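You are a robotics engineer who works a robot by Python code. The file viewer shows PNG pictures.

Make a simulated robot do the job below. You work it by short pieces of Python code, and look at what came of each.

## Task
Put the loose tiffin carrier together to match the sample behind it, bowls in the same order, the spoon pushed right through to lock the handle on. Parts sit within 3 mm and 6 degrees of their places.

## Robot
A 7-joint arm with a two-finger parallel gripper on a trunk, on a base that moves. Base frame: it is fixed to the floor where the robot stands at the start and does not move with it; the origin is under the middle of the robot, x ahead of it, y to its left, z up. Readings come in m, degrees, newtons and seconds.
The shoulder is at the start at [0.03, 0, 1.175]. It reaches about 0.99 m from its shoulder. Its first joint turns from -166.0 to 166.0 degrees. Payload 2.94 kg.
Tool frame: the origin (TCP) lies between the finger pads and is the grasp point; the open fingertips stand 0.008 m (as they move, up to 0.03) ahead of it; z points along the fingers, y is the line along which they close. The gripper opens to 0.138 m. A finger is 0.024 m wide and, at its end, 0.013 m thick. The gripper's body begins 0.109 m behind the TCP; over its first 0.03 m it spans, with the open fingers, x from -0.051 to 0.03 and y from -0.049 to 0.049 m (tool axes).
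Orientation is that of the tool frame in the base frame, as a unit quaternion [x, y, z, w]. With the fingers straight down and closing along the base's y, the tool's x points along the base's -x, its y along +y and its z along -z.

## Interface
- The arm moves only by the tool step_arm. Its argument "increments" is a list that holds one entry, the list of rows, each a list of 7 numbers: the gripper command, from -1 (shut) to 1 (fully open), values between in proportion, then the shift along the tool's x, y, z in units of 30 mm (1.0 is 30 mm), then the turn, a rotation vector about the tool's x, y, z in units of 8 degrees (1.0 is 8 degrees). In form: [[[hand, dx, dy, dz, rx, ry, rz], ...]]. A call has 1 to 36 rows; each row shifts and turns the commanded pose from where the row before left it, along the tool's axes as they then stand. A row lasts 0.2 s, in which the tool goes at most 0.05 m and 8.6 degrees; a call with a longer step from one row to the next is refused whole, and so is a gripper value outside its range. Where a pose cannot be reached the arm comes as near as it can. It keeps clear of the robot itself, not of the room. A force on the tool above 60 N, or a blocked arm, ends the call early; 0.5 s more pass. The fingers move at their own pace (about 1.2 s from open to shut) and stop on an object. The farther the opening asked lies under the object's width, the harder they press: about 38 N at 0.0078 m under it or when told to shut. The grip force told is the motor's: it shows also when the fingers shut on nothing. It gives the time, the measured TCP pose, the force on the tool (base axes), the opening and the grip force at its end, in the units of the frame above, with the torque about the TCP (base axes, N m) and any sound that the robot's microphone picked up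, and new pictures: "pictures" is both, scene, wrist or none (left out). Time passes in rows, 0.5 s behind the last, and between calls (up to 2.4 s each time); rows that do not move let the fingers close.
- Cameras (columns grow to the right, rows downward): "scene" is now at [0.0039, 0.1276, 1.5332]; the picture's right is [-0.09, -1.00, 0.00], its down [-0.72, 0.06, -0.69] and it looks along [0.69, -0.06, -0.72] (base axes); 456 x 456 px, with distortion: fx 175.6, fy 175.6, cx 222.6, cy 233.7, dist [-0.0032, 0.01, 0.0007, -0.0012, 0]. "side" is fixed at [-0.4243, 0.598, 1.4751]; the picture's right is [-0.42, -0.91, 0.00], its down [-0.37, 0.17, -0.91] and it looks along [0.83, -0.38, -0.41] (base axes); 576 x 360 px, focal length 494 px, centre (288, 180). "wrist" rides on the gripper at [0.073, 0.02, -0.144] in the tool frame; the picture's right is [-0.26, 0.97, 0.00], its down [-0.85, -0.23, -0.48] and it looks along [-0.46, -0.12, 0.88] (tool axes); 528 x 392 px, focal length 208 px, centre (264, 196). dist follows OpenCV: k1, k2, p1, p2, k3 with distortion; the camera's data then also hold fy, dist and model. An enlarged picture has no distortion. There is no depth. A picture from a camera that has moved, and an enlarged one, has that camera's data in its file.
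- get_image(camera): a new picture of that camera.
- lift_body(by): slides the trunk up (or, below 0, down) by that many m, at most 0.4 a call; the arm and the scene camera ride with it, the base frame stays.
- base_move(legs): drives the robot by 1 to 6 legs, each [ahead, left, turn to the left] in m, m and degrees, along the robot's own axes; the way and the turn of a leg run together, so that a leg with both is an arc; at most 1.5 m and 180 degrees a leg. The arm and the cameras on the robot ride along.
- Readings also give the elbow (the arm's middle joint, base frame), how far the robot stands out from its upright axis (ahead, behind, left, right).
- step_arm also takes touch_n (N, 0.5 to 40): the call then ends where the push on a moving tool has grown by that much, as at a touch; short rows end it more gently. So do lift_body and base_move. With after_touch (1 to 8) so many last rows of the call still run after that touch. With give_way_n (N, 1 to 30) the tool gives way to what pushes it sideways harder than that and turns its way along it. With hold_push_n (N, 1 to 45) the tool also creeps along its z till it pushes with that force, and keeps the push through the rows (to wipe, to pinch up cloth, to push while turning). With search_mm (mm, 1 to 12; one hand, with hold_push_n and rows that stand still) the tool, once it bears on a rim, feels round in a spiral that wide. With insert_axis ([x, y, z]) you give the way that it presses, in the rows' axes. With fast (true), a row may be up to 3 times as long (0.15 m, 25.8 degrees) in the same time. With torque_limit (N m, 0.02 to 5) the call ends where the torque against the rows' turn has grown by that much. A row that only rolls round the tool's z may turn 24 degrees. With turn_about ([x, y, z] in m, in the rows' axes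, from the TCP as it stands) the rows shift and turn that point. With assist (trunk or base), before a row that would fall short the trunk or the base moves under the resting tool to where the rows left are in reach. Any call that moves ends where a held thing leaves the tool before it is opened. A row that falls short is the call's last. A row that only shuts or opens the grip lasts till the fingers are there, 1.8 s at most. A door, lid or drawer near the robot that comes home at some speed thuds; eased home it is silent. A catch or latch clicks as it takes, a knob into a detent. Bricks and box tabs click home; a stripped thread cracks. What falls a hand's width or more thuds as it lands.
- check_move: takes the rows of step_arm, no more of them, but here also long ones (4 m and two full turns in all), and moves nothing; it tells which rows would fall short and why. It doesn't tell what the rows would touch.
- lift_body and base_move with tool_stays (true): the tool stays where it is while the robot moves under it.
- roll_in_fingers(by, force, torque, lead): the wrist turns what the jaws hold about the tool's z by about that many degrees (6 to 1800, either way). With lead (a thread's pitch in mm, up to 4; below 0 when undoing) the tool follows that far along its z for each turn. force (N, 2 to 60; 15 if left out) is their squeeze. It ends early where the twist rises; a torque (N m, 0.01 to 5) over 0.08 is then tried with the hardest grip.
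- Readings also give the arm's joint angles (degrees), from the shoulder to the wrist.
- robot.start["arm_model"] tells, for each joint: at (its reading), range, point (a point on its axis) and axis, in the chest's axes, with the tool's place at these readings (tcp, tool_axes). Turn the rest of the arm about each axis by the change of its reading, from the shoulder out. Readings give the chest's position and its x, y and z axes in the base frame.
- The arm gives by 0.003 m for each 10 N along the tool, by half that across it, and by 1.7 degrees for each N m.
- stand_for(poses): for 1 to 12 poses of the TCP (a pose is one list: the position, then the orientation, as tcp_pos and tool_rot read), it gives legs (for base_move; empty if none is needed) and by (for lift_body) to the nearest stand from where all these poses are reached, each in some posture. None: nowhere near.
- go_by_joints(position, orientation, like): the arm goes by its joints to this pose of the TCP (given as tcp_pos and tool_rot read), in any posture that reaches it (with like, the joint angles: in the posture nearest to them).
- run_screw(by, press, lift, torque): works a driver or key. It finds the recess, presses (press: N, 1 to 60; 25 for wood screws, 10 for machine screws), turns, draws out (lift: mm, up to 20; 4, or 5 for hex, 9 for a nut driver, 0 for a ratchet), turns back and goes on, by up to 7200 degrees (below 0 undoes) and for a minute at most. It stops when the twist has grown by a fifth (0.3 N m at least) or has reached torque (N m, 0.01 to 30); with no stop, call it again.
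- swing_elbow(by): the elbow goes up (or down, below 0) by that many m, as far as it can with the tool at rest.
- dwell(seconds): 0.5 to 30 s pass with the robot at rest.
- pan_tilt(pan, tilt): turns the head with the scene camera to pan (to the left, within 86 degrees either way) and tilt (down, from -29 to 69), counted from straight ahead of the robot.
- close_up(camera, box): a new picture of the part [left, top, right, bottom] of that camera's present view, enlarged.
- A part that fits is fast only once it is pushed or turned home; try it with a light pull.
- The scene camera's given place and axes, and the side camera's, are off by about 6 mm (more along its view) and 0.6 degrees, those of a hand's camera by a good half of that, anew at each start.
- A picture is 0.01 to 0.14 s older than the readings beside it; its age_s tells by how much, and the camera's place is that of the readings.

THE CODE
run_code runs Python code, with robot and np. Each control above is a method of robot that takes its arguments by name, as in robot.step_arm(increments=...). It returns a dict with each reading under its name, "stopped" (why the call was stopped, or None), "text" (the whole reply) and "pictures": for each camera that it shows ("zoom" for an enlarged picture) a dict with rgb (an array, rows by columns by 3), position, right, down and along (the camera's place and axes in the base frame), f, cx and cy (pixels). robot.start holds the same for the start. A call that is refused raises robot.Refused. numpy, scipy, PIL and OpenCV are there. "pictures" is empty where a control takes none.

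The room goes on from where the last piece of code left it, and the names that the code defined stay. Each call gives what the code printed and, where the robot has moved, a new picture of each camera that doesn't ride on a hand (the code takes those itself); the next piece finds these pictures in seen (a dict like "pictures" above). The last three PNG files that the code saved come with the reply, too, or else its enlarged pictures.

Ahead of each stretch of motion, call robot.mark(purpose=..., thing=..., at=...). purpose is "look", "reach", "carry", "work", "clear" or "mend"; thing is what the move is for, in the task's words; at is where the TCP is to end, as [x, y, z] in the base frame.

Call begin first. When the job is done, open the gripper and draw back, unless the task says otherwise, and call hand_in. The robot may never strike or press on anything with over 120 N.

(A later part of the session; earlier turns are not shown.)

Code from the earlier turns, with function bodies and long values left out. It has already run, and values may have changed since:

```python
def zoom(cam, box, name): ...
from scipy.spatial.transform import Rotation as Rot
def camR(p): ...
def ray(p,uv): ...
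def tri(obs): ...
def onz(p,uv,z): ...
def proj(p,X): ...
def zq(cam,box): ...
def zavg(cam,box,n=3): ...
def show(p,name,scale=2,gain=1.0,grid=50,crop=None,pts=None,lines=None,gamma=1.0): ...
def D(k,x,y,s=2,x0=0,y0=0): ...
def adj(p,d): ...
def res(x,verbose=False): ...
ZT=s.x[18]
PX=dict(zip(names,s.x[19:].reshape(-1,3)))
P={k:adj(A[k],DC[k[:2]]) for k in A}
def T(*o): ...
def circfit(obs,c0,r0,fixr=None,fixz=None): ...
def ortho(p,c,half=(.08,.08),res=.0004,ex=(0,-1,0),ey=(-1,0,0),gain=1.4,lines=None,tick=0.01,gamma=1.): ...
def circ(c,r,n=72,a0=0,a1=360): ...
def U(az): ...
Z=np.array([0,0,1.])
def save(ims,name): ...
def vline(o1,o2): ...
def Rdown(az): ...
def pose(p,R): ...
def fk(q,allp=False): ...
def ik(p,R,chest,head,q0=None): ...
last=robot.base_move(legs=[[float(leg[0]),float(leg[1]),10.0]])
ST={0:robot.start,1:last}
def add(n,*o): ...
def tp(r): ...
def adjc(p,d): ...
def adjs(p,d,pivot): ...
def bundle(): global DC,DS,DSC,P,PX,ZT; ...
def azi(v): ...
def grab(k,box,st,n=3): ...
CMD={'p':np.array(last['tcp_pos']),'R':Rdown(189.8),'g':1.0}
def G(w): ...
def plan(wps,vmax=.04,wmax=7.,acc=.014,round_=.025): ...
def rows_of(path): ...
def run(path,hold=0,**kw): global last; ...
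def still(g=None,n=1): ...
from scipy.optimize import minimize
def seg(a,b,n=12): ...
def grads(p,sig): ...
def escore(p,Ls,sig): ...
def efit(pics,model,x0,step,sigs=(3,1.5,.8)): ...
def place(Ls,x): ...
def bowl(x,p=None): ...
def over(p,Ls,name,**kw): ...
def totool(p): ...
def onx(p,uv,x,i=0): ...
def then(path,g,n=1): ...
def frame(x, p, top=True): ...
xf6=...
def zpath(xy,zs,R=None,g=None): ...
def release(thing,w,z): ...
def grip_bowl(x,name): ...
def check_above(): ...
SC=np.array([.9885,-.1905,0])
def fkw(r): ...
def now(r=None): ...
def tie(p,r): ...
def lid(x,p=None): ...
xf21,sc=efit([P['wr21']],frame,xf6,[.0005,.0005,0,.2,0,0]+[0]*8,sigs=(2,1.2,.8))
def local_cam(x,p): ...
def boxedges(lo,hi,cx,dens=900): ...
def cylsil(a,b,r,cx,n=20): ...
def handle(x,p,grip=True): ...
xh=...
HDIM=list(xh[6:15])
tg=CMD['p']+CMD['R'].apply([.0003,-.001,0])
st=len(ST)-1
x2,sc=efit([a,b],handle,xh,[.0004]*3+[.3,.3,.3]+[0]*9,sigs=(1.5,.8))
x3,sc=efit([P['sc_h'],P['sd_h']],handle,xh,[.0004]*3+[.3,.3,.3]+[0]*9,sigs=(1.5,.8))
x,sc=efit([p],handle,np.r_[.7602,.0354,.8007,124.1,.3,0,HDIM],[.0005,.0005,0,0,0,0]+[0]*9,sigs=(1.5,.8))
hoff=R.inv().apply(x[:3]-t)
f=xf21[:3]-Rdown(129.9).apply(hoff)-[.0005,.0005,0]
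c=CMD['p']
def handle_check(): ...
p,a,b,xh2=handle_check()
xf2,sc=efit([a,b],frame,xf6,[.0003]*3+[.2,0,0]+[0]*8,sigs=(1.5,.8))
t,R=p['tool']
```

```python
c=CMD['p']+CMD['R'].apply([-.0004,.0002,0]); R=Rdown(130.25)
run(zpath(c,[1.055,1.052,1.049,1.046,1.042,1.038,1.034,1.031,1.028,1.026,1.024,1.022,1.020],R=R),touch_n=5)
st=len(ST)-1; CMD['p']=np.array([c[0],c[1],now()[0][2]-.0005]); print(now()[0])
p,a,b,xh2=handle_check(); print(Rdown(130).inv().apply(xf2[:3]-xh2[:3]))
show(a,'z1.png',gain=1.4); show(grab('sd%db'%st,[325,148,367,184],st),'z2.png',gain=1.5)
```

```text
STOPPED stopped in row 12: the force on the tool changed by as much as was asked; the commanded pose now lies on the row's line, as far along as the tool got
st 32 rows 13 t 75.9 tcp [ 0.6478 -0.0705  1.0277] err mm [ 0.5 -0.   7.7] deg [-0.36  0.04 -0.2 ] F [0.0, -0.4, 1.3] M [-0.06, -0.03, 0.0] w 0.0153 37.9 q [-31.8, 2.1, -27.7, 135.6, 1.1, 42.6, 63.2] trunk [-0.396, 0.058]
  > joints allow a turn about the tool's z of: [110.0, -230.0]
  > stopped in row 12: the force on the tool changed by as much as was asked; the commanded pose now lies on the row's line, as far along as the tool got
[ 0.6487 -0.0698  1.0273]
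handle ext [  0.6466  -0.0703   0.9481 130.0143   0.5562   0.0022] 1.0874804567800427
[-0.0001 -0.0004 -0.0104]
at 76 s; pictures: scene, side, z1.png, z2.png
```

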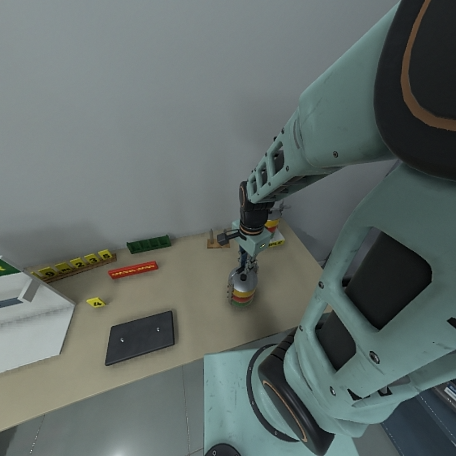

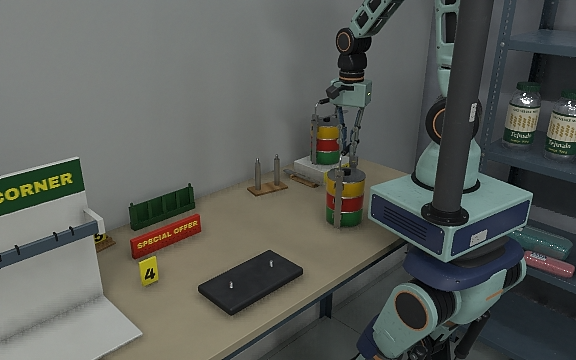

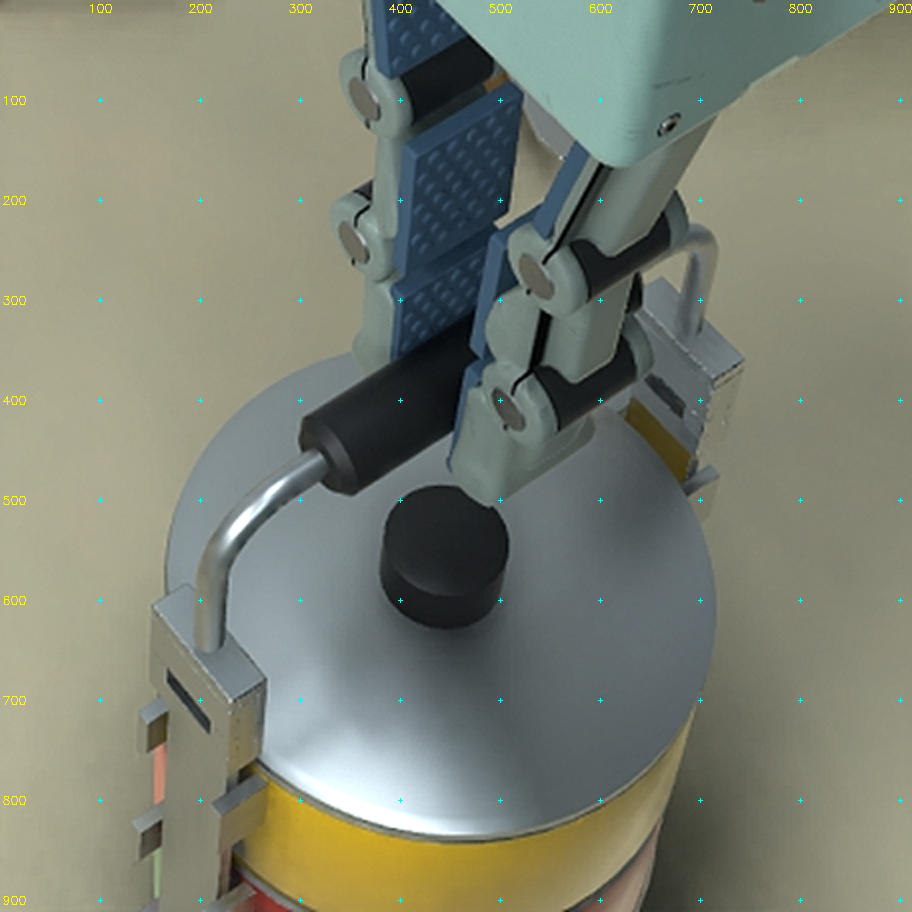

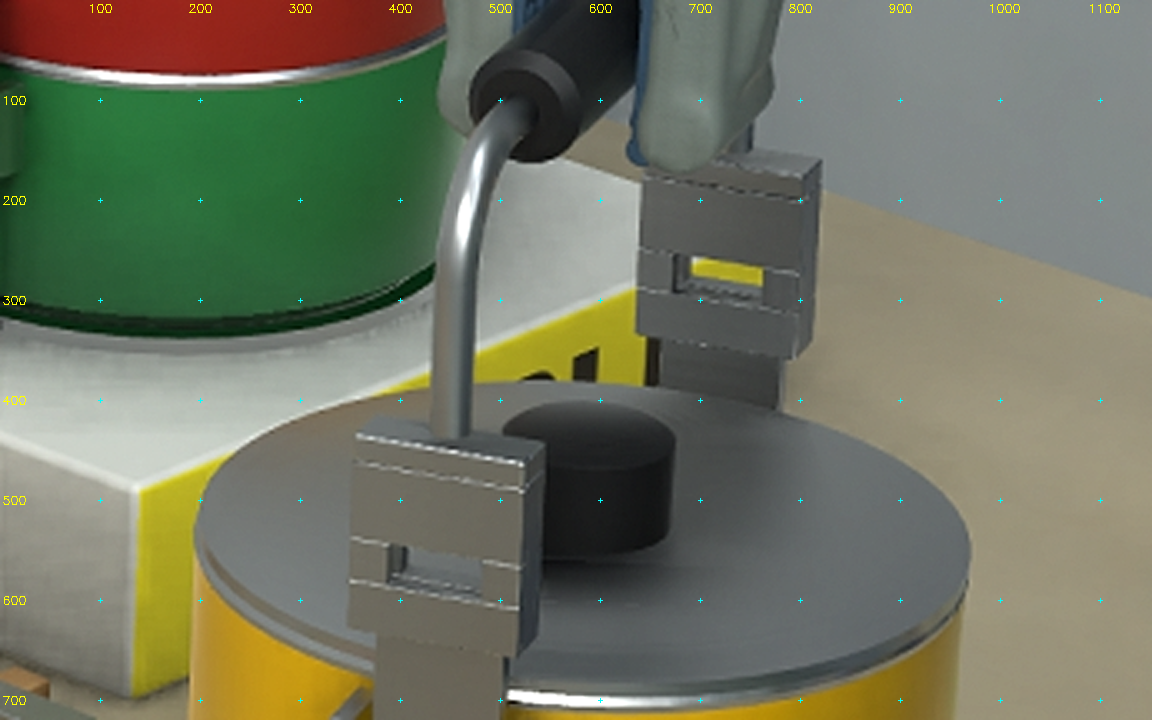

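```python
def ellsil(ax,cx,n=60):
    ax=np.array(ax); c=cx/ax; d=np.linalg.norm(c); v=c/d; e1=np.cross(v,[1,0,0]); e1/=np.linalg.norm(e1); e2=np.cross(v,e1); t=np.linspace(0,2*np.pi,n+1)[:,None]
    return (v/d+np.sqrt(1-1/d**2)*(np.cos(t)*e1+np.sin(t)*e2))*ax
def spoon(x,p,xr=(.023,1)):
    L,w,th,tl,tw,a,b,c=x[6:14]; cx=local_cam(x,p); Ls=[ellsil([a,b,c],cx)] if xr[0]<.024 else []
    e=min(L-tl,xr[1])
    for s in(1,-1):
        zs=[th]+([-th] if s*cx[1]>.15*abs(cx[2]) else [])
        for z in zs:
            Ls.append(seg([xr[0],s*w,z],[e,s*w,z],max(4,int((e-xr[0])*450))))
            if xr[1]>L: Ls.append(seg([L-tl,s*w,z],[L,s*tw,z*.5],14))
    if xr[1]>L: Ls.append(seg([L,-tw,0],[L,tw,0],8))
    return place(Ls,x)
print(PX['tip'])
s0=PX['tip']+.166*U(20)
SD=[.167,.005,.0015,.009,.002,.022,.015,.004]
ks=['wr1_samp','sc1_frame','sd_spoon','sc_samp','wr28s']
xs,sc=efit([P[k] for k in ks[:4]],spoon,[*s0,200,0,0]+SD,[.0007]*3+[.2,0,0]+[.0007,.0002,.0002,.0005,.0003,.0004,.0004,.0004],sigs=(2,1.2,.8)); print(xs,sc)
save([[ortho(P[k],xs[:3]+.07*U(xs[3]),half=(.11,.025),res=.0002,ex=U(xs[3]+180),ey=U(xs[3]+90),gain=1.3)] for k in ks],'z1.png')
over(P['sd_spoon'],spoon(xs,P['sd_spoon']),'z2.png',scale=4,crop=[210,60,470,190],gain=1.4)
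Rs=Rdown(xs[3])
for n in('plT','plT3','plB','woodT'): print(n,Rs.inv().apply(PX[n]-xs[:3]))
print('post',Rs.inv().apply(T(D('sc1_frame',382,78,2.5),D('sd_spoon',380,-8))[0]-xs[:3]))
st_=T(D('wr1_samp',654,569),D('sd_samp',346,341,3,100),D('sc_samp',415,356,2.5)); print('sample tip',st_,Rs.inv().apply(st_[0]-xs[:3]))
save([ortho(P['wr1_samp'],st_[0]-.09*U(110),half=(.11,.03),res=.0002,ex=U(-70),ey=U(200),gain=1.4)],'z3.png')
```

```text
[ 0.8425 -0.1126  0.817 ]
[  0.9975  -0.0556   0.8156 200.2495   0.       0.       0.1651   0.0051   0.0006   0.0132   0.0022   0.0224   0.0148   0.0033] 1.2699519179032093
plT [ 0.1265 -0.0399 -0.0241]
plT3 [-0.011  -0.0398 -0.0242]
plB [ 0.1267 -0.04    0.0136]
woodT [0.0729 0.0742 0.0086]
post [ 0.038   0.0911 -0.0988]
sample tip (array([ 0.9601, -0.1208,  0.9985]), [0.6, 0.9, 0.6]) [ 0.0577 -0.0482 -0.1829]
at 76 s; pictures: z1.png, z2.png, z3.png
```

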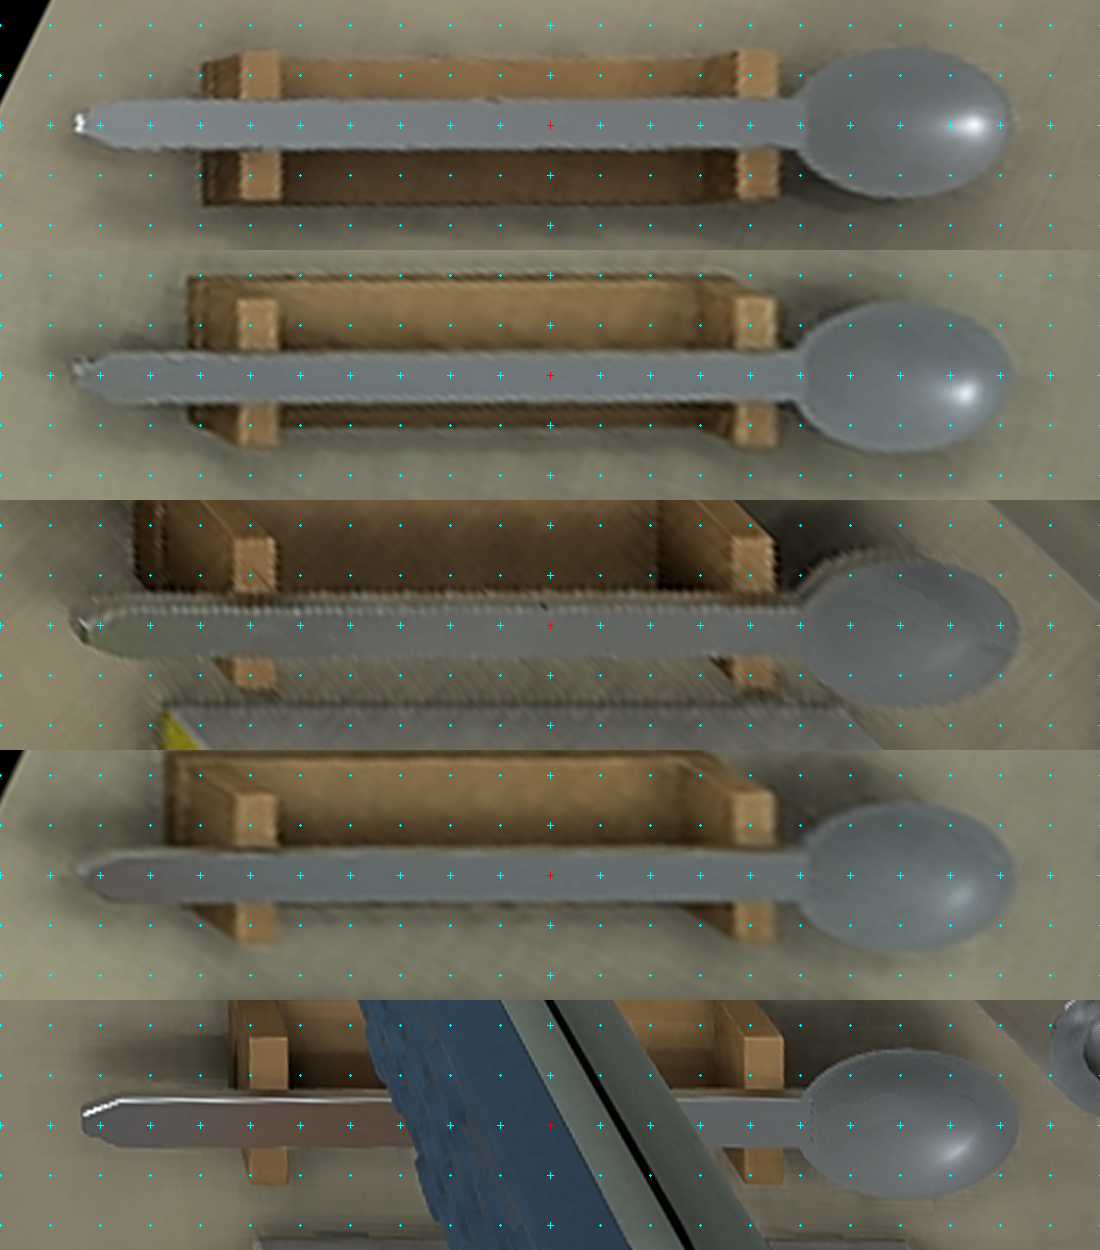

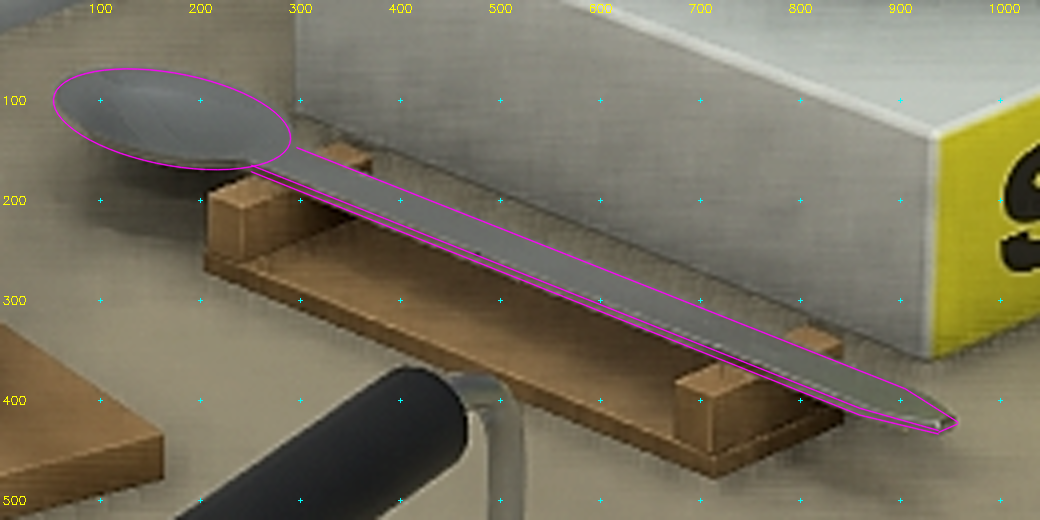

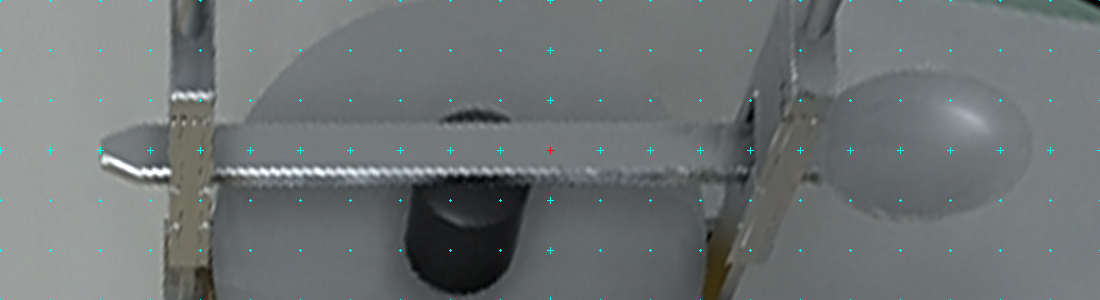

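```python
print('back edge',Rs.inv().apply(onz(P['wr1_samp'],(350,197.5),ZT)-xs[:3]))
XH=xh2.copy(); SD=[.165,.005,.001,.008,.002,.0224,.0148,.0033]; xs[6:]=SD
release('handle',.038,1.066)
p=grab('wr33',[150,70,390,270],len(ST)-1)
s=xs[:3]+[.001,0,0]
robot.mark(purpose='reach',thing='spoon',at=[float(s[0]),float(s[1]),.838])
path=plan([([.72,-.06,1.075],Rdown(146),None),([.90,-.045,1.03],Rdown(188),None),([s[0],s[1],.975],Rdown(xs[3]),None),([s[0],s[1],.875],None,None)],round_=.016,acc=.009)
ck=robot.check_move(increments=[rows_of(path+zpath(s,[.838],R=Rdown(xs[3])))]); print(ck['text'])
assert 'every row is in reach' in ck['text']
run(path)
st=len(ST)-1
p=grab('wr%d'%st,[110,0,420,230],st); t,R=p['tool']
x,sc=efit([p],lambda x,p:spoon(x,p,(.023,.11)),xs,[.001,.001,0,.3,0,0]+[0]*8); print(x[:6],sc,R.inv().apply(x[:3]-t),azi(R.apply([1,0,0]))%360)
over(p,spoon(x,p),'z1.png',gain=1.2)
show(grab('sd%d'%st,[235,85,355,195],st),'z2.png',gain=1.5)
```

```text
back edge [-0.0687  0.0144  0.0141]
st 33 rows 4 t 77.6 tcp [ 0.6468 -0.0694  1.0675] err mm [-0.5  1.1  1.5] deg [-0.36  0.04 -0.2 ] F [0.2, -0.2, 0.9] M [0.03, -0.02, 0.0] w 0.0379 0.0 q [-32.1, -3.4, -26.8, 132.8, -2.3, 50.3, 66.6] trunk [-0.396, 0.058]
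  > joints allow a turn about the tool's z of: [60.0, -240.0]
every row is in reach
st 34 rows 18 t 81.6 tcp [ 0.9992 -0.0546  0.8773] err mm [0.7 1.  2.3] deg [0.11 0.02 0.03] F [-0.4, -0.5, -0.3] M [0.03, -0.02, 0.0] w 0.0379 0.2 q [-3.8, 64.7, -12.3, 57.2, 13.1, 59.3, -18.7] trunk [-0.396, 0.058]
  > joints allow a turn about the tool's z of: [210.0, -180.0]
[  0.9979  -0.0547   0.8156 200.3094   0.       0.    ] 1.5994295727044094 [0.0019 0.0008 0.0612] 200.22408710438535
at 82 s; pictures: scene, side, z1.png, z2.png
```

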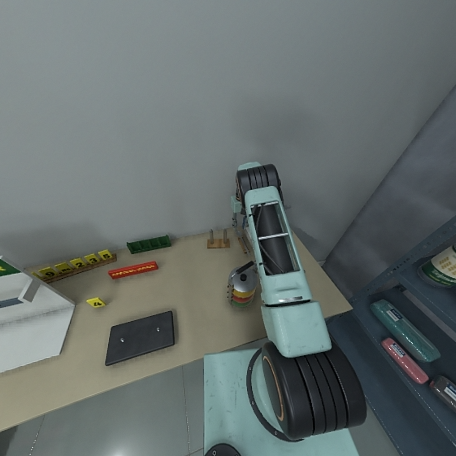

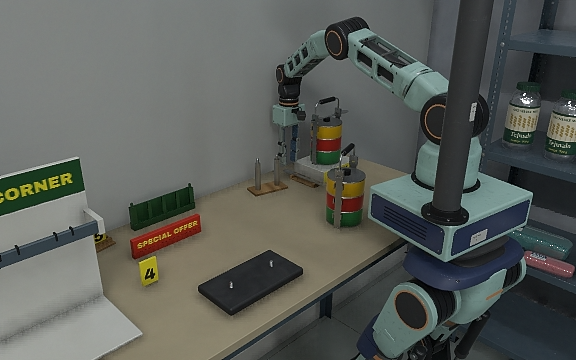

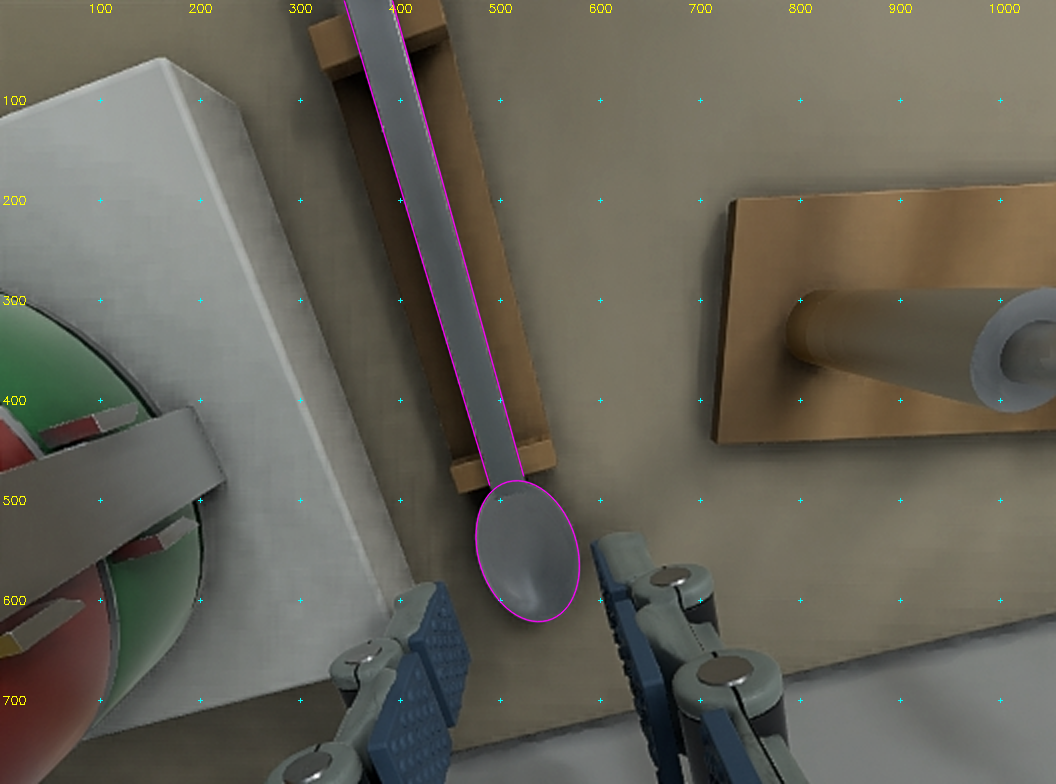

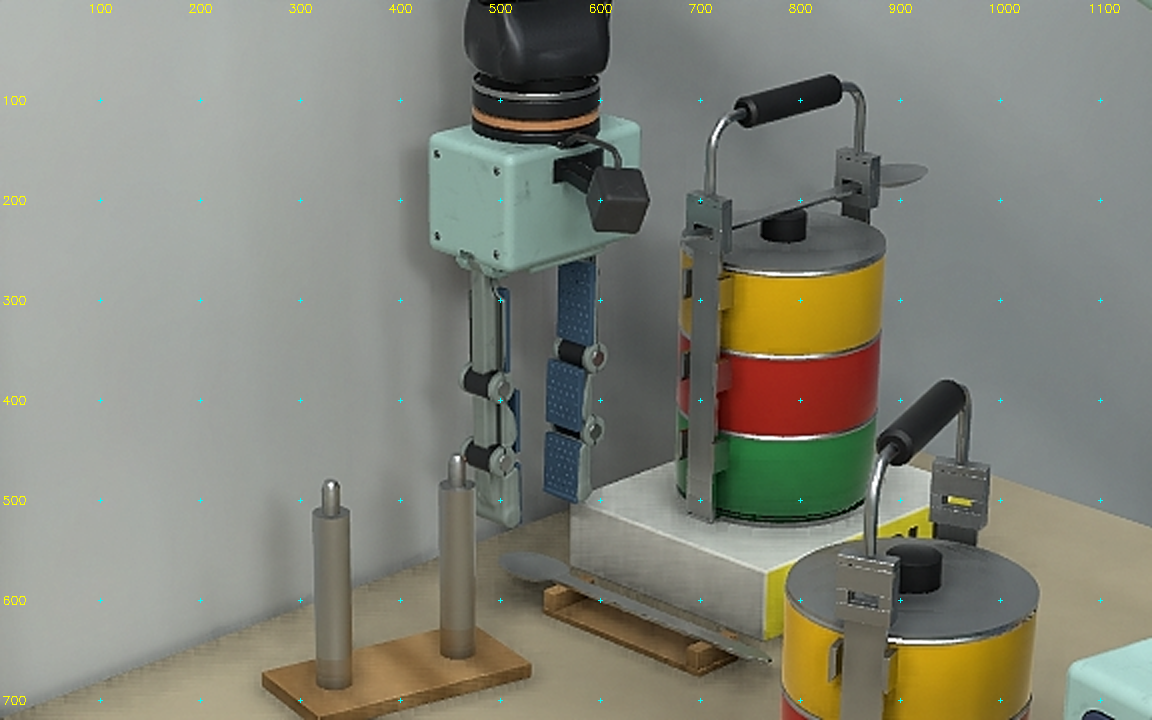

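```python
xs34=x.copy()
tg=CMD['p']+R.apply([.0019,.0007,0]); tg[2]=CMD['p'][2]-.0392
run(plan([([tg[0],tg[1],.866],None,None),(tg,None,None)],acc=.005,vmax=.005,round_=.002),touch_n=4)
st=len(ST)-1
p=grab('wr%d'%st,[110,0,420,230],st); t,R=p['tool']
x,sc=efit([p],lambda x,p:spoon(x,p,(.023,.10)),xs34,[.001,.001,0,.3,0,0]+[0]*8); print(x[:6],sc,R.inv().apply(x[:3]-t),azi(R.apply([1,0,0]))%360)
over(p,spoon(x,p),'z1.png',gain=1.2)
b=grab('sd%d'%st,[272,152,332,192],st); show(b,'z2.png',gain=1.5)
```

```text
st 35 rows 9 t 83.8 tcp [ 0.9972 -0.0552  0.8369] err mm [0.7 0.4 1.1] deg [0.11 0.02 0.03] F [0.8, -0.2, 0.3] M [-0.02, 0.01, 0.01] w 0.0379 0.0 q [-3.5, 68.4, -11.7, 57.0, 13.3, 55.8, -18.8] trunk [-0.396, 0.058]
  > joints allow a turn about the tool's z of: [210.0, -180.0]
[  0.998   -0.055    0.8156 200.288    0.       0.    ] 1.7548106525426876 [-0.0008  0.0004  0.0199] 200.22346166541706
at 84 s; pictures: scene, side, z1.png, z2.png
```

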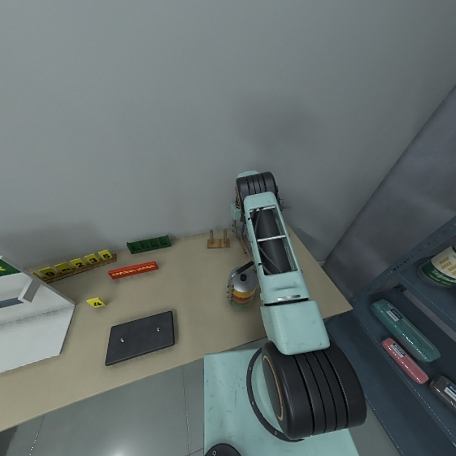

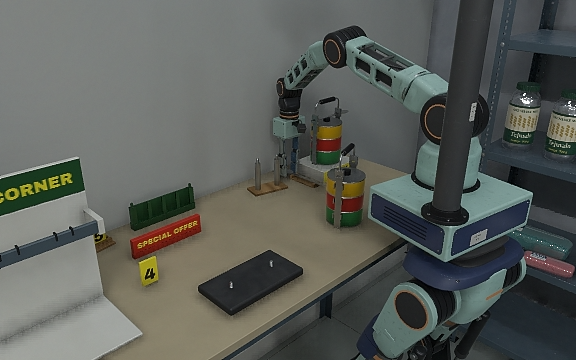

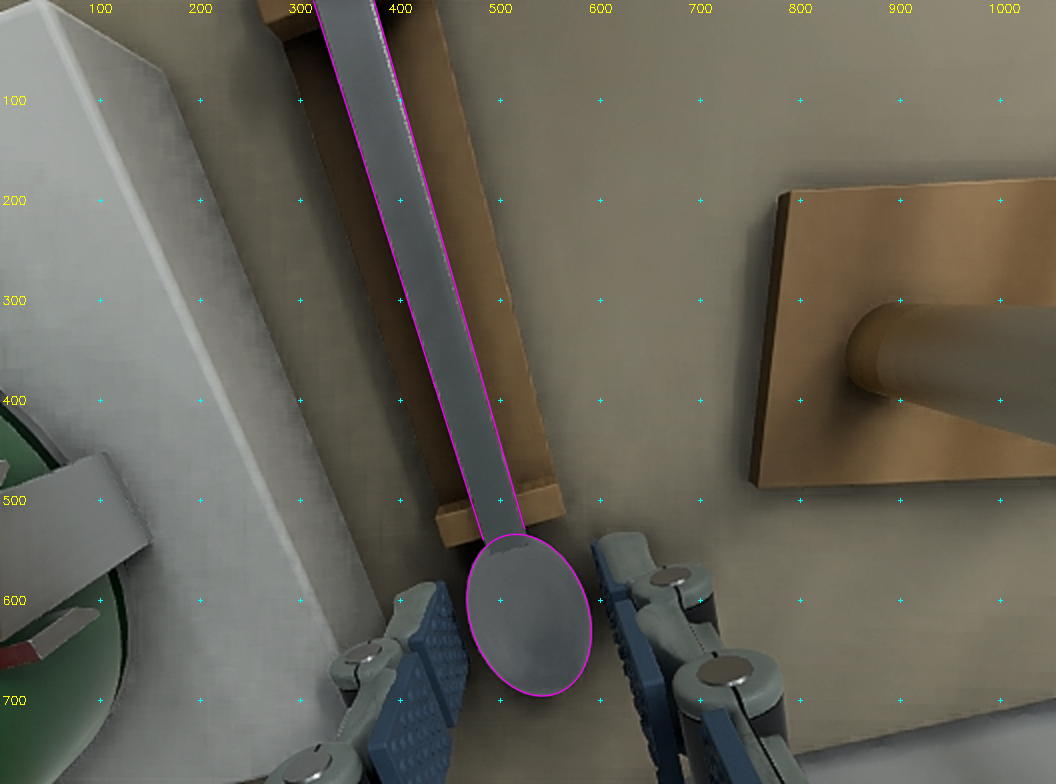

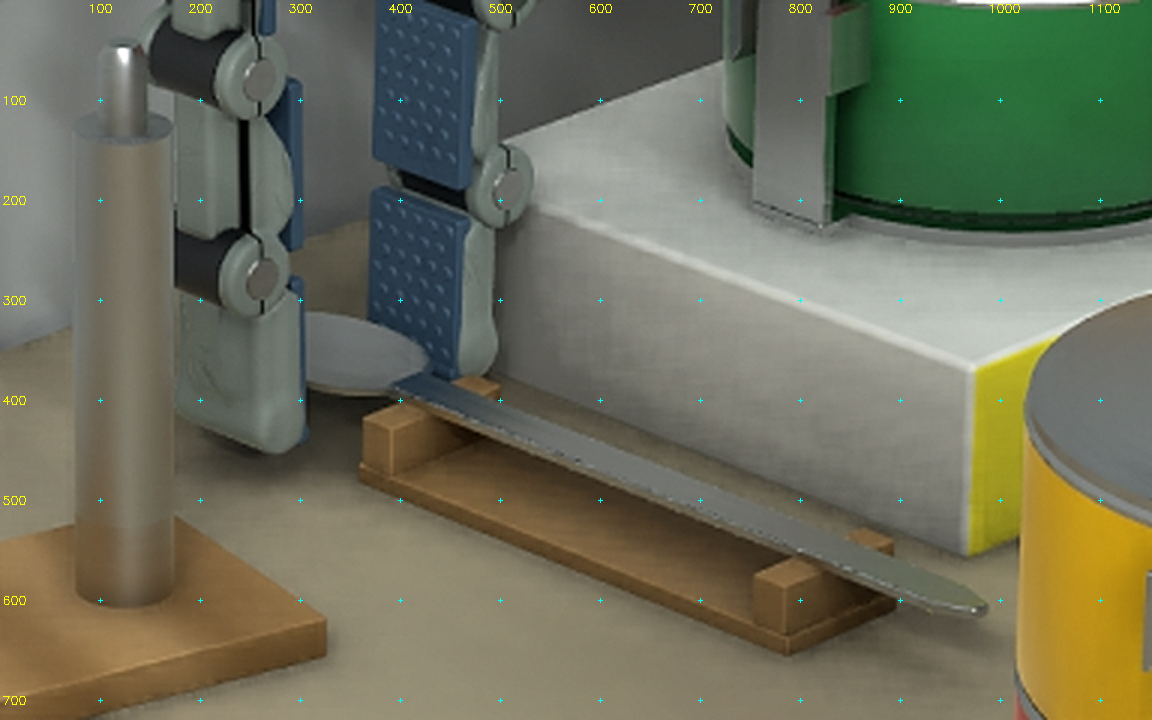

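```python
run(still(G(.020)))
p=grab('wr36',[110,0,420,230],36); t,R=p['tool']
x,sc=efit([p],lambda x,p:spoon(x,p,(.023,.10)),x,[.001,.001,0,.3,0,0]+[0]*8,sigs=(1.5,.8)); soff=R.inv().apply(x[:3]-t); print(x[:6],sc,soff)
assert last['gripper_force']>25 and last['gripper_width']>.026
FW=np.array([.6474,-.0700,0.9585])
robot.mark(purpose='carry',thing='spoon',at=[float(v) for v in FW+.232*U(-50)+.02*Z])
c=CMD['p']
run(plan([(c+.06*Z+.002*U(110),None,None)],acc=.007))
p=grab('wr37',[110,0,420,230],37); t,R=p['tool']
x0=np.r_[t+R.apply(soff),x[3:]]
over(p,spoon(x0,p),'z1.png',gain=1.2)
b=grab('sd37',[272,135,342,180],37); over(b,spoon(x0,b),'z2.png',gain=1.5)
```

```text
st 36 rows 1 t 85.0 tcp [ 0.9971 -0.0553  0.8369] err mm [0.6 0.3 1.1] deg [0.11 0.02 0.03] F [0.6, -0.1, -0.4] M [0.03, 0.02, -0.02] w 0.0281 36.6 q [-3.5, 68.4, -11.7, 57.0, 13.3, 55.8, -18.9] trunk [-0.396, 0.058]
  > mean force: [0.09, -0.21, -0.13]
  > joints allow a turn about the tool's z of: [210.0, -180.0]
[  0.9981  -0.055    0.8156 200.2441   0.       0.    ] 1.6146292173726775 [-0.0008  0.0003  0.0199]
st 37 rows 6 t 86.7 tcp [ 0.9959 -0.054   0.8983] err mm [ 0.1 -0.3  2.5] deg [0.   0.   0.03] F [0.1, 0.1, 0.2] M [0.0, -0.02, -0.01] w 0.0281 36.3 q [-4.0, 62.2, -12.0, 58.9, 12.4, 60.0, -18.4] trunk [-0.396, 0.058]
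  > joints allow a turn about the tool's z of: [210.0, -180.0]
at 87 s; pictures: scene, side, z1.png, z2.png
```

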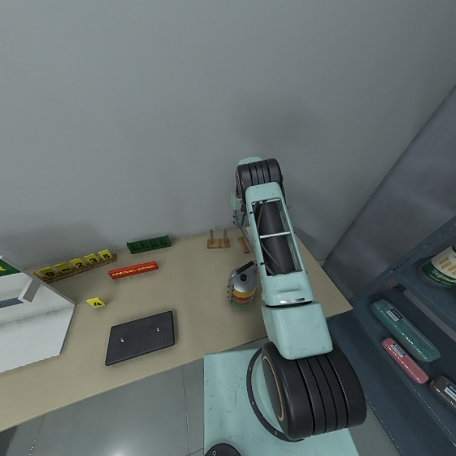

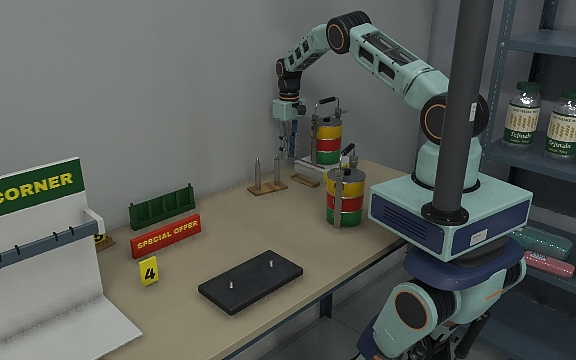

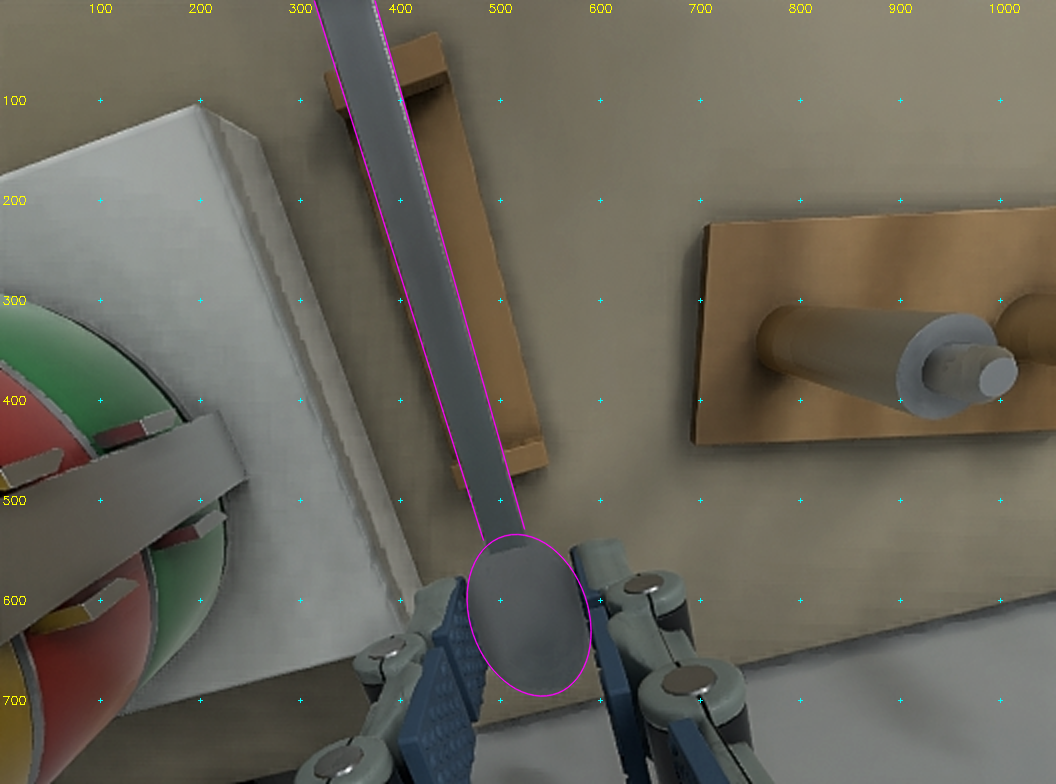

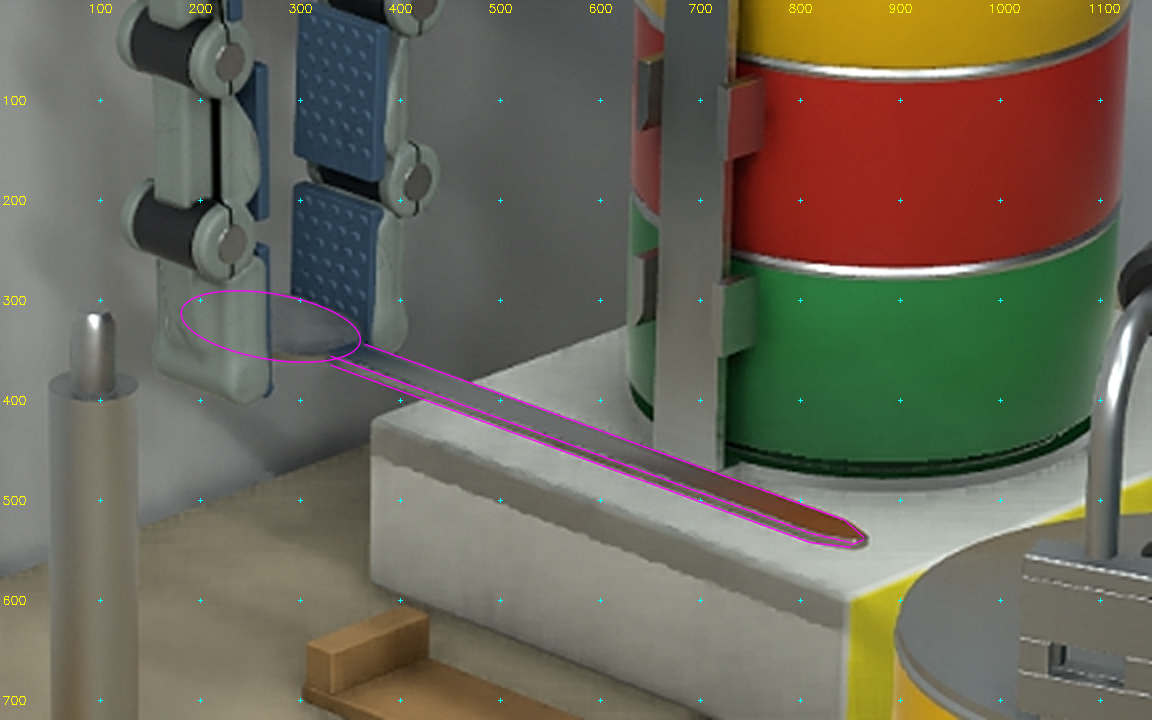

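```python
zt=.9585+.0199-.0005
def pol(r,az,z=zt): return np.r_[(FW+r*U(az))[:2]-[.0005,.0005],z]
c=CMD['p']
wps=[(np.r_[c[:2]+.004*U(110)[:2],.955],None,None),(pol(.295,4),Rdown(190),None),(pol(.26,-7),Rdown(175),None),(pol(.254,-20),Rdown(160),None),(pol(.256,-35),Rdown(145),None),(pol(.257,-48),Rdown(132),None),(pol(.245,-49.9),Rdown(130.1),None)]
path=plan(wps,round_=.012,acc=.008,vmax=.032,wmax=6.5)
hand=np.array([[x,y,z] for x in(-.013,.013) for y in(-.037,.037) for z in np.linspace(-.11,.027,15)]+[[x,y,z] for x in(-.051,0,.03) for y in(-.049,0,.049) for z in(-.109,-.14,-.18)]+[[x,0,.02] for x in np.linspace(-.024,.165,12)])
sp=np.vstack([circ(SC+Z*z,.054,36) for z in np.arange(.84,.985,.01)]+[seg(SC+Z*z-.063*U(110)+o*U(20),SC+Z*z+.063*U(110)+o*U(20),20) for z in np.arange(.84,1.066,.01) for o in(-.012,.012)]+[st_[0][None]])
tp_=np.vstack([circ(FW*[1,1,0]+Z*z,.064,36) for z in np.arange(.8,1.02,.01)])
from scipy.spatial.distance import cdist
cl=np.array([[cdist(p+R.apply(hand),o).min() for o in(sp,tp_)] for p,R,g in path]); print(cl.T.round(3)); assert cl[:,0].min()>.018 and cl[:,1].min()>.012
ck=robot.check_move(increments=[rows_of(path)]); print(ck['text'])
run(path)
def spoon_check(x0=None):
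    st=len(ST)-1
    p=grab('wr%d'%st,[110,0,420,230],st); t,R=p['tool']
    xk=np.r_[t+R.apply(soff),azi(R.apply([1,0,0])),0,-np.degrees(R.apply([1,0,0])[2]),SD]
    a=grab('sc%d'%st,[240,232,300,292],st); b=grab('sd%d'%st,[328,135,388,180],st)
    print('kin',xk[:6])
    return p,a,b,xk
p,a,b,xk=spoon_check()
over(a,spoon(xk,a)+handle(XH,a),'z1.png',gain=1.4); over(b,spoon(xk,b)+handle(XH,b),'z2.png',gain=1.5); over(p,spoon(xk,p),'z3.png',gain=1.2)
```

```text
[[0.019 0.02  0.021 0.023 0.033 0.027 0.027 0.029 0.029 0.031 0.032 0.041 0.052 0.071 0.087 0.098 0.103]
 [0.134 0.133 0.132 0.12  0.087 0.061 0.044 0.031 0.027 0.025 0.024 0.025 0.026 0.026 0.025 0.019 0.016]]
every row is in reach
st 38 rows 17 t 90.4 tcp [ 0.8034 -0.257   0.9797] err mm [-1.3  0.9  1.8] deg [-0.2  -0.16  0.1 ] F [-0.8, 0.7, -0.3] M [-0.04, -0.01, -0.03] w 0.0281 37.1 q [-1.7, 31.5, -31.9, 107.9, 22.2, 46.6, 17.6] trunk [-0.396, 0.058]
  > joints allow a turn about the tool's z of: [180.0, -260.0]
kin [  0.8057  -0.2573   0.959  130.2849   0.       0.2421]
at 90 s; pictures: scene, side, z1.png, z2.png, z3.png
```

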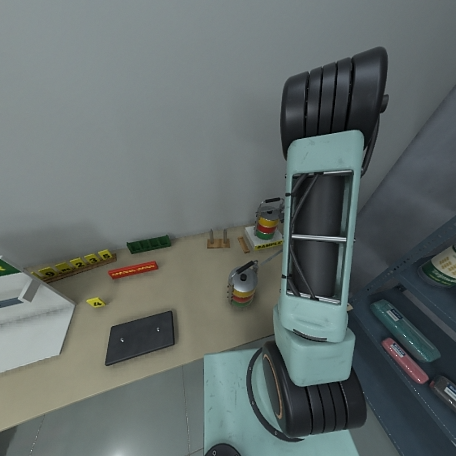

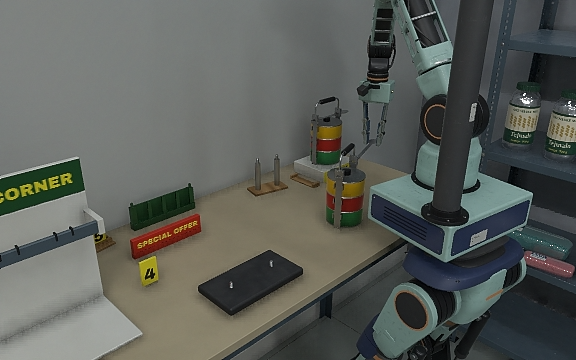

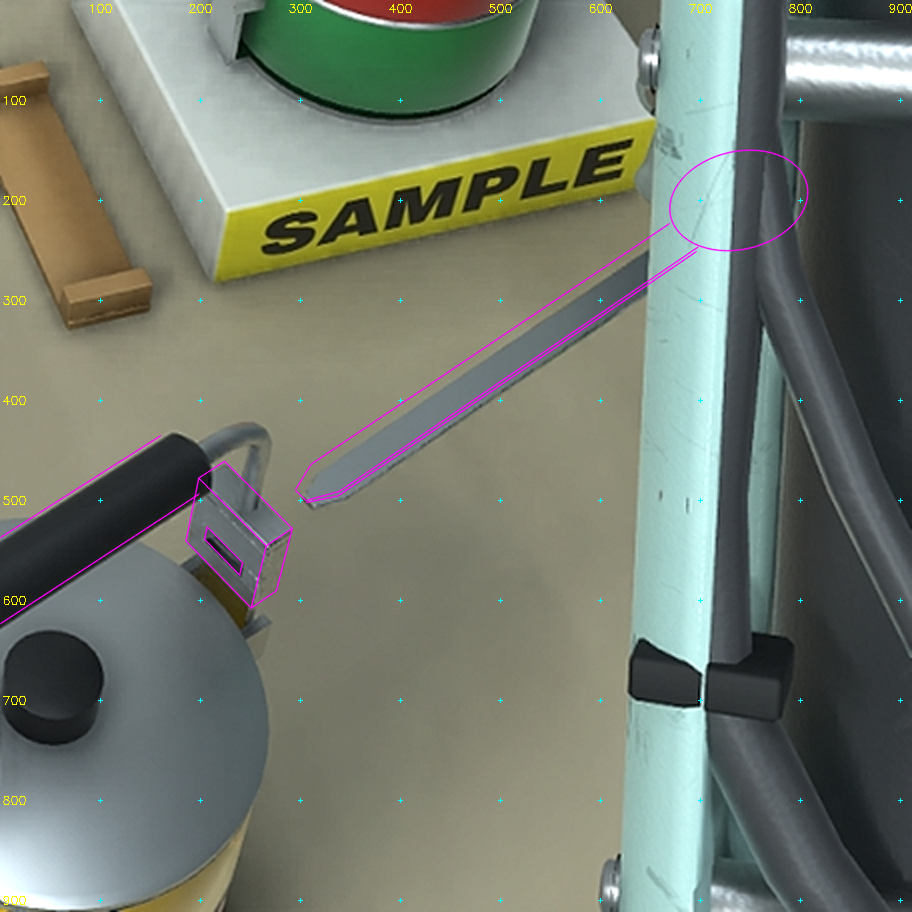

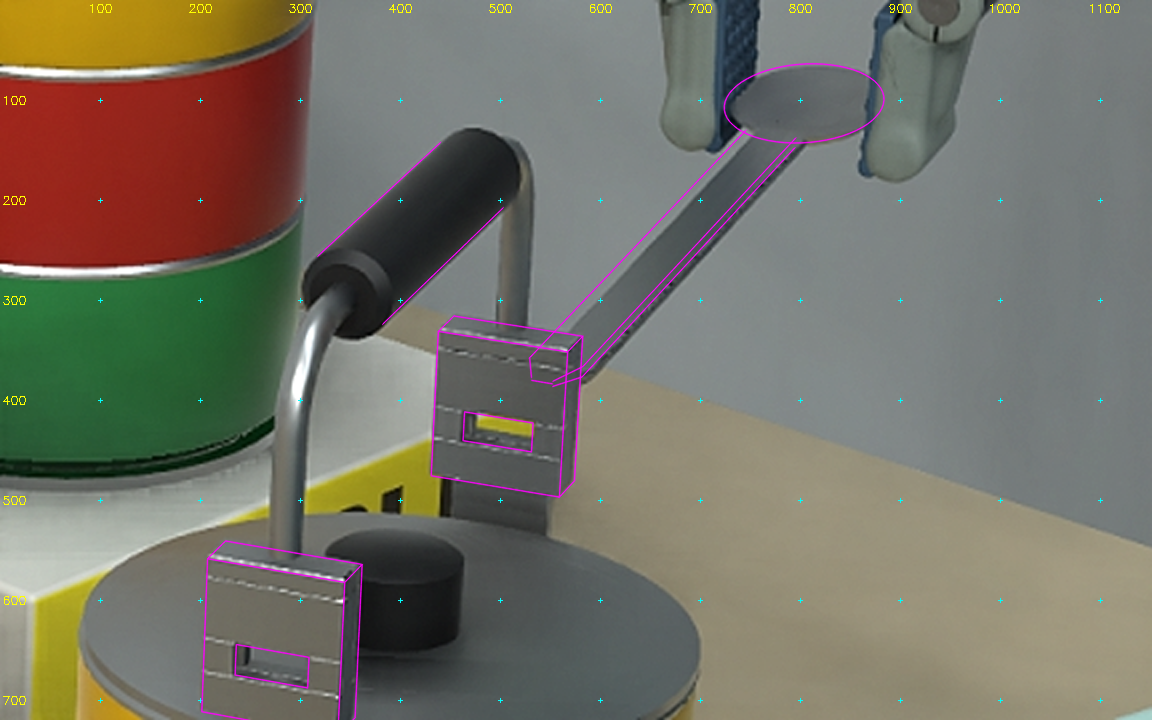

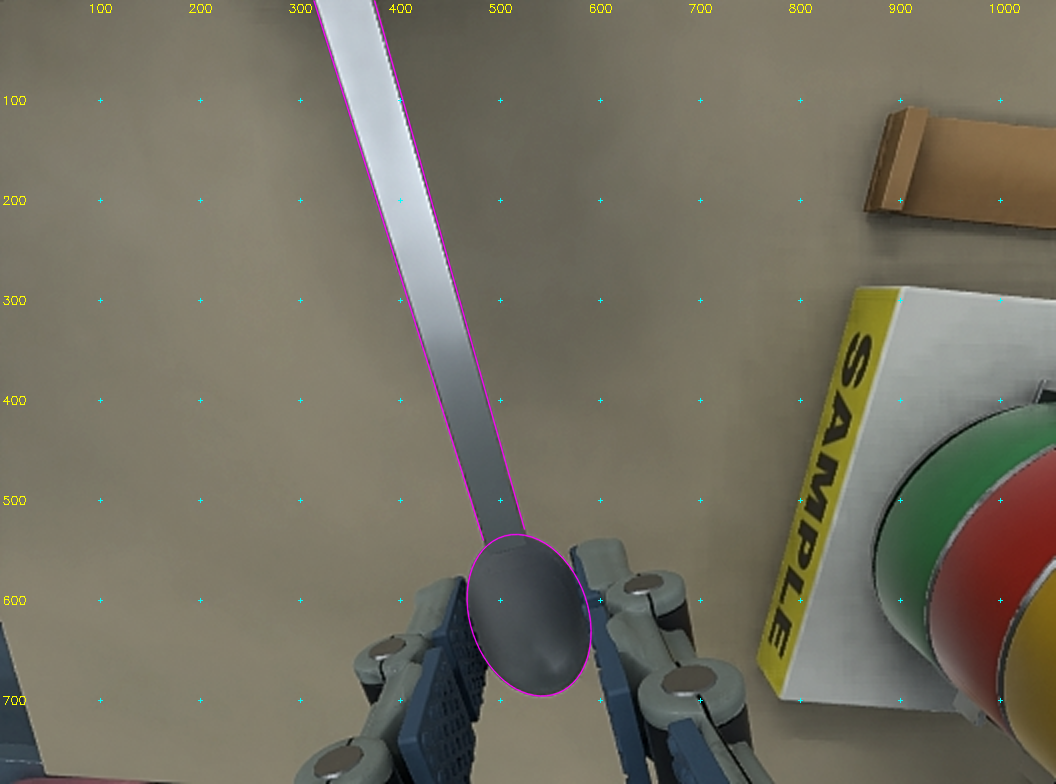

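```python
def refit_cam(p,Ls_fn,sigs=(2,1.2,.8)):
    """shift the principal point so that a known model lies on its edges"""
    d=np.zeros(2)
    for sig in sigs:
        grads(p,sig)
        def f(e):
            q=dict(p); q['cx']=p['cx']+e[0]; q['cy']=p['cy']+e[1]; return -escore(q,Ls_fn(p),sig)
        s=minimize(f,d,method='Nelder-Mead',options=dict(initial_simplex=d+np.array([[0,0],[1,0],[0,1.]])*sig/2,xatol=.02,fatol=1e-5)); d=s.x
    q=dict(p); q['cx']=p['cx']+d[0]; q['cy']=p['cy']+d[1]; return q,d
a2=grab('sc38b',[246,250,276,280],38,n=5); b2=grab('sd38b',[333,135,385,180],38,n=5); a3=grab('sc38c',[220,250,268,298],38,n=5)
XH2,sc=efit([a3,b2],handle,XH,[.0003]*3+[.2,.3,.2]+[0]*9,sigs=(1.2,.8)); print(XH[:6],XH2[:6],sc)
a2,d=refit_cam(a2,lambda p:handle(XH2,p,False)); print(d); b2,d=refit_cam(b2,lambda p:handle(XH2,p,False)); print(d)
RH=Rdown(XH2[3]); HO=XH2[:3]+.0104*Z
def rel(x):
    R=Rot.from_euler('z',x[3],degrees=True)*Rot.from_euler('xy',x[4:6],degrees=True)
    return (RH.inv().apply(x[:3]+R.apply([.165,0,0])-HO)*1000).round(2),(RH.inv().apply(x[:3]-HO)*1000).round(2)
print('kin',rel(xk))
mod=lambda x,p:spoon(x,p,(.023,.14)) if p is b2 else spoon(x,p,(.08,1))
for dz in(-.002,-.001,0,.001,.002):
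    x0=xk.copy(); x0[:3]+=-(.002+.55*dz)*U(40)+dz*Z
    x,sc=efit([a2,b2],mod,x0,[.0005,.0005,0,.15,0,0]+[0]*8,sigs=(1.5,.8)); print(dz,x[3:6],rel(x),sc)
x0=xk.copy(); x0[:3]+=-.002*U(40)
x,sc=efit([a2,b2],mod,x0,[.0005,.0005,.0005,.15,0,.15]+[0]*8,sigs=(1.5,.8)); print('free',x[3:6],rel(x),sc)
over(a2,spoon(x,a2)+handle(XH2,a2),'z1.png',gain=1.4); over(b2,spoon(x,b2)+handle(XH2,b2),'z2.png',gain=1.5); show(a2,'z3.png',gain=1.4)
```

```text
[  0.6466  -0.0703   0.9481 130.0143   0.5562   0.0022] [  0.6467  -0.0701   0.9481 130.0069  -0.3611   0.0102] 1.1388465102741814
[1.3855 2.0593]
[-0.5567 -0.119 ]
kin (array([-80.63,   0.67,   0.21]), array([-245.62,    1.47,   -0.49]))
-0.002 [130.4395   0.       0.2421] (array([-82.31,  -0.28,   2.21]), array([-247.3 ,    0.96,    1.51])) 1.0093866826660238
-0.001 [130.2938   0.       0.2421] (array([-81.77,  -0.66,   1.21]), array([-246.77,    0.17,    0.51])) 1.038770154793796
0 [130.2462   0.       0.2421] (array([-81.29,  -1.37,   0.21]), array([-246.28,   -0.68,   -0.49])) 0.9917800481026693
0.001 [130.2838   0.       0.2421] (array([-80.2 ,  -2.06,  -0.79]), array([-245.19,   -1.27,   -1.49])) 0.9154687308571342
0.002 [129.8556   0.       0.2421] (array([-80.01,  -2.05,  -1.79]), array([-245.01,   -2.48,   -2.49])) 0.814551113745744
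free [130.0948   0.       0.7461] (array([-82.36,  -0.14,   2.41]), array([-247.34,    0.11,    0.27])) 1.0665202414670791
at 90 s; pictures: z1.png, z2.png, z3.png
```

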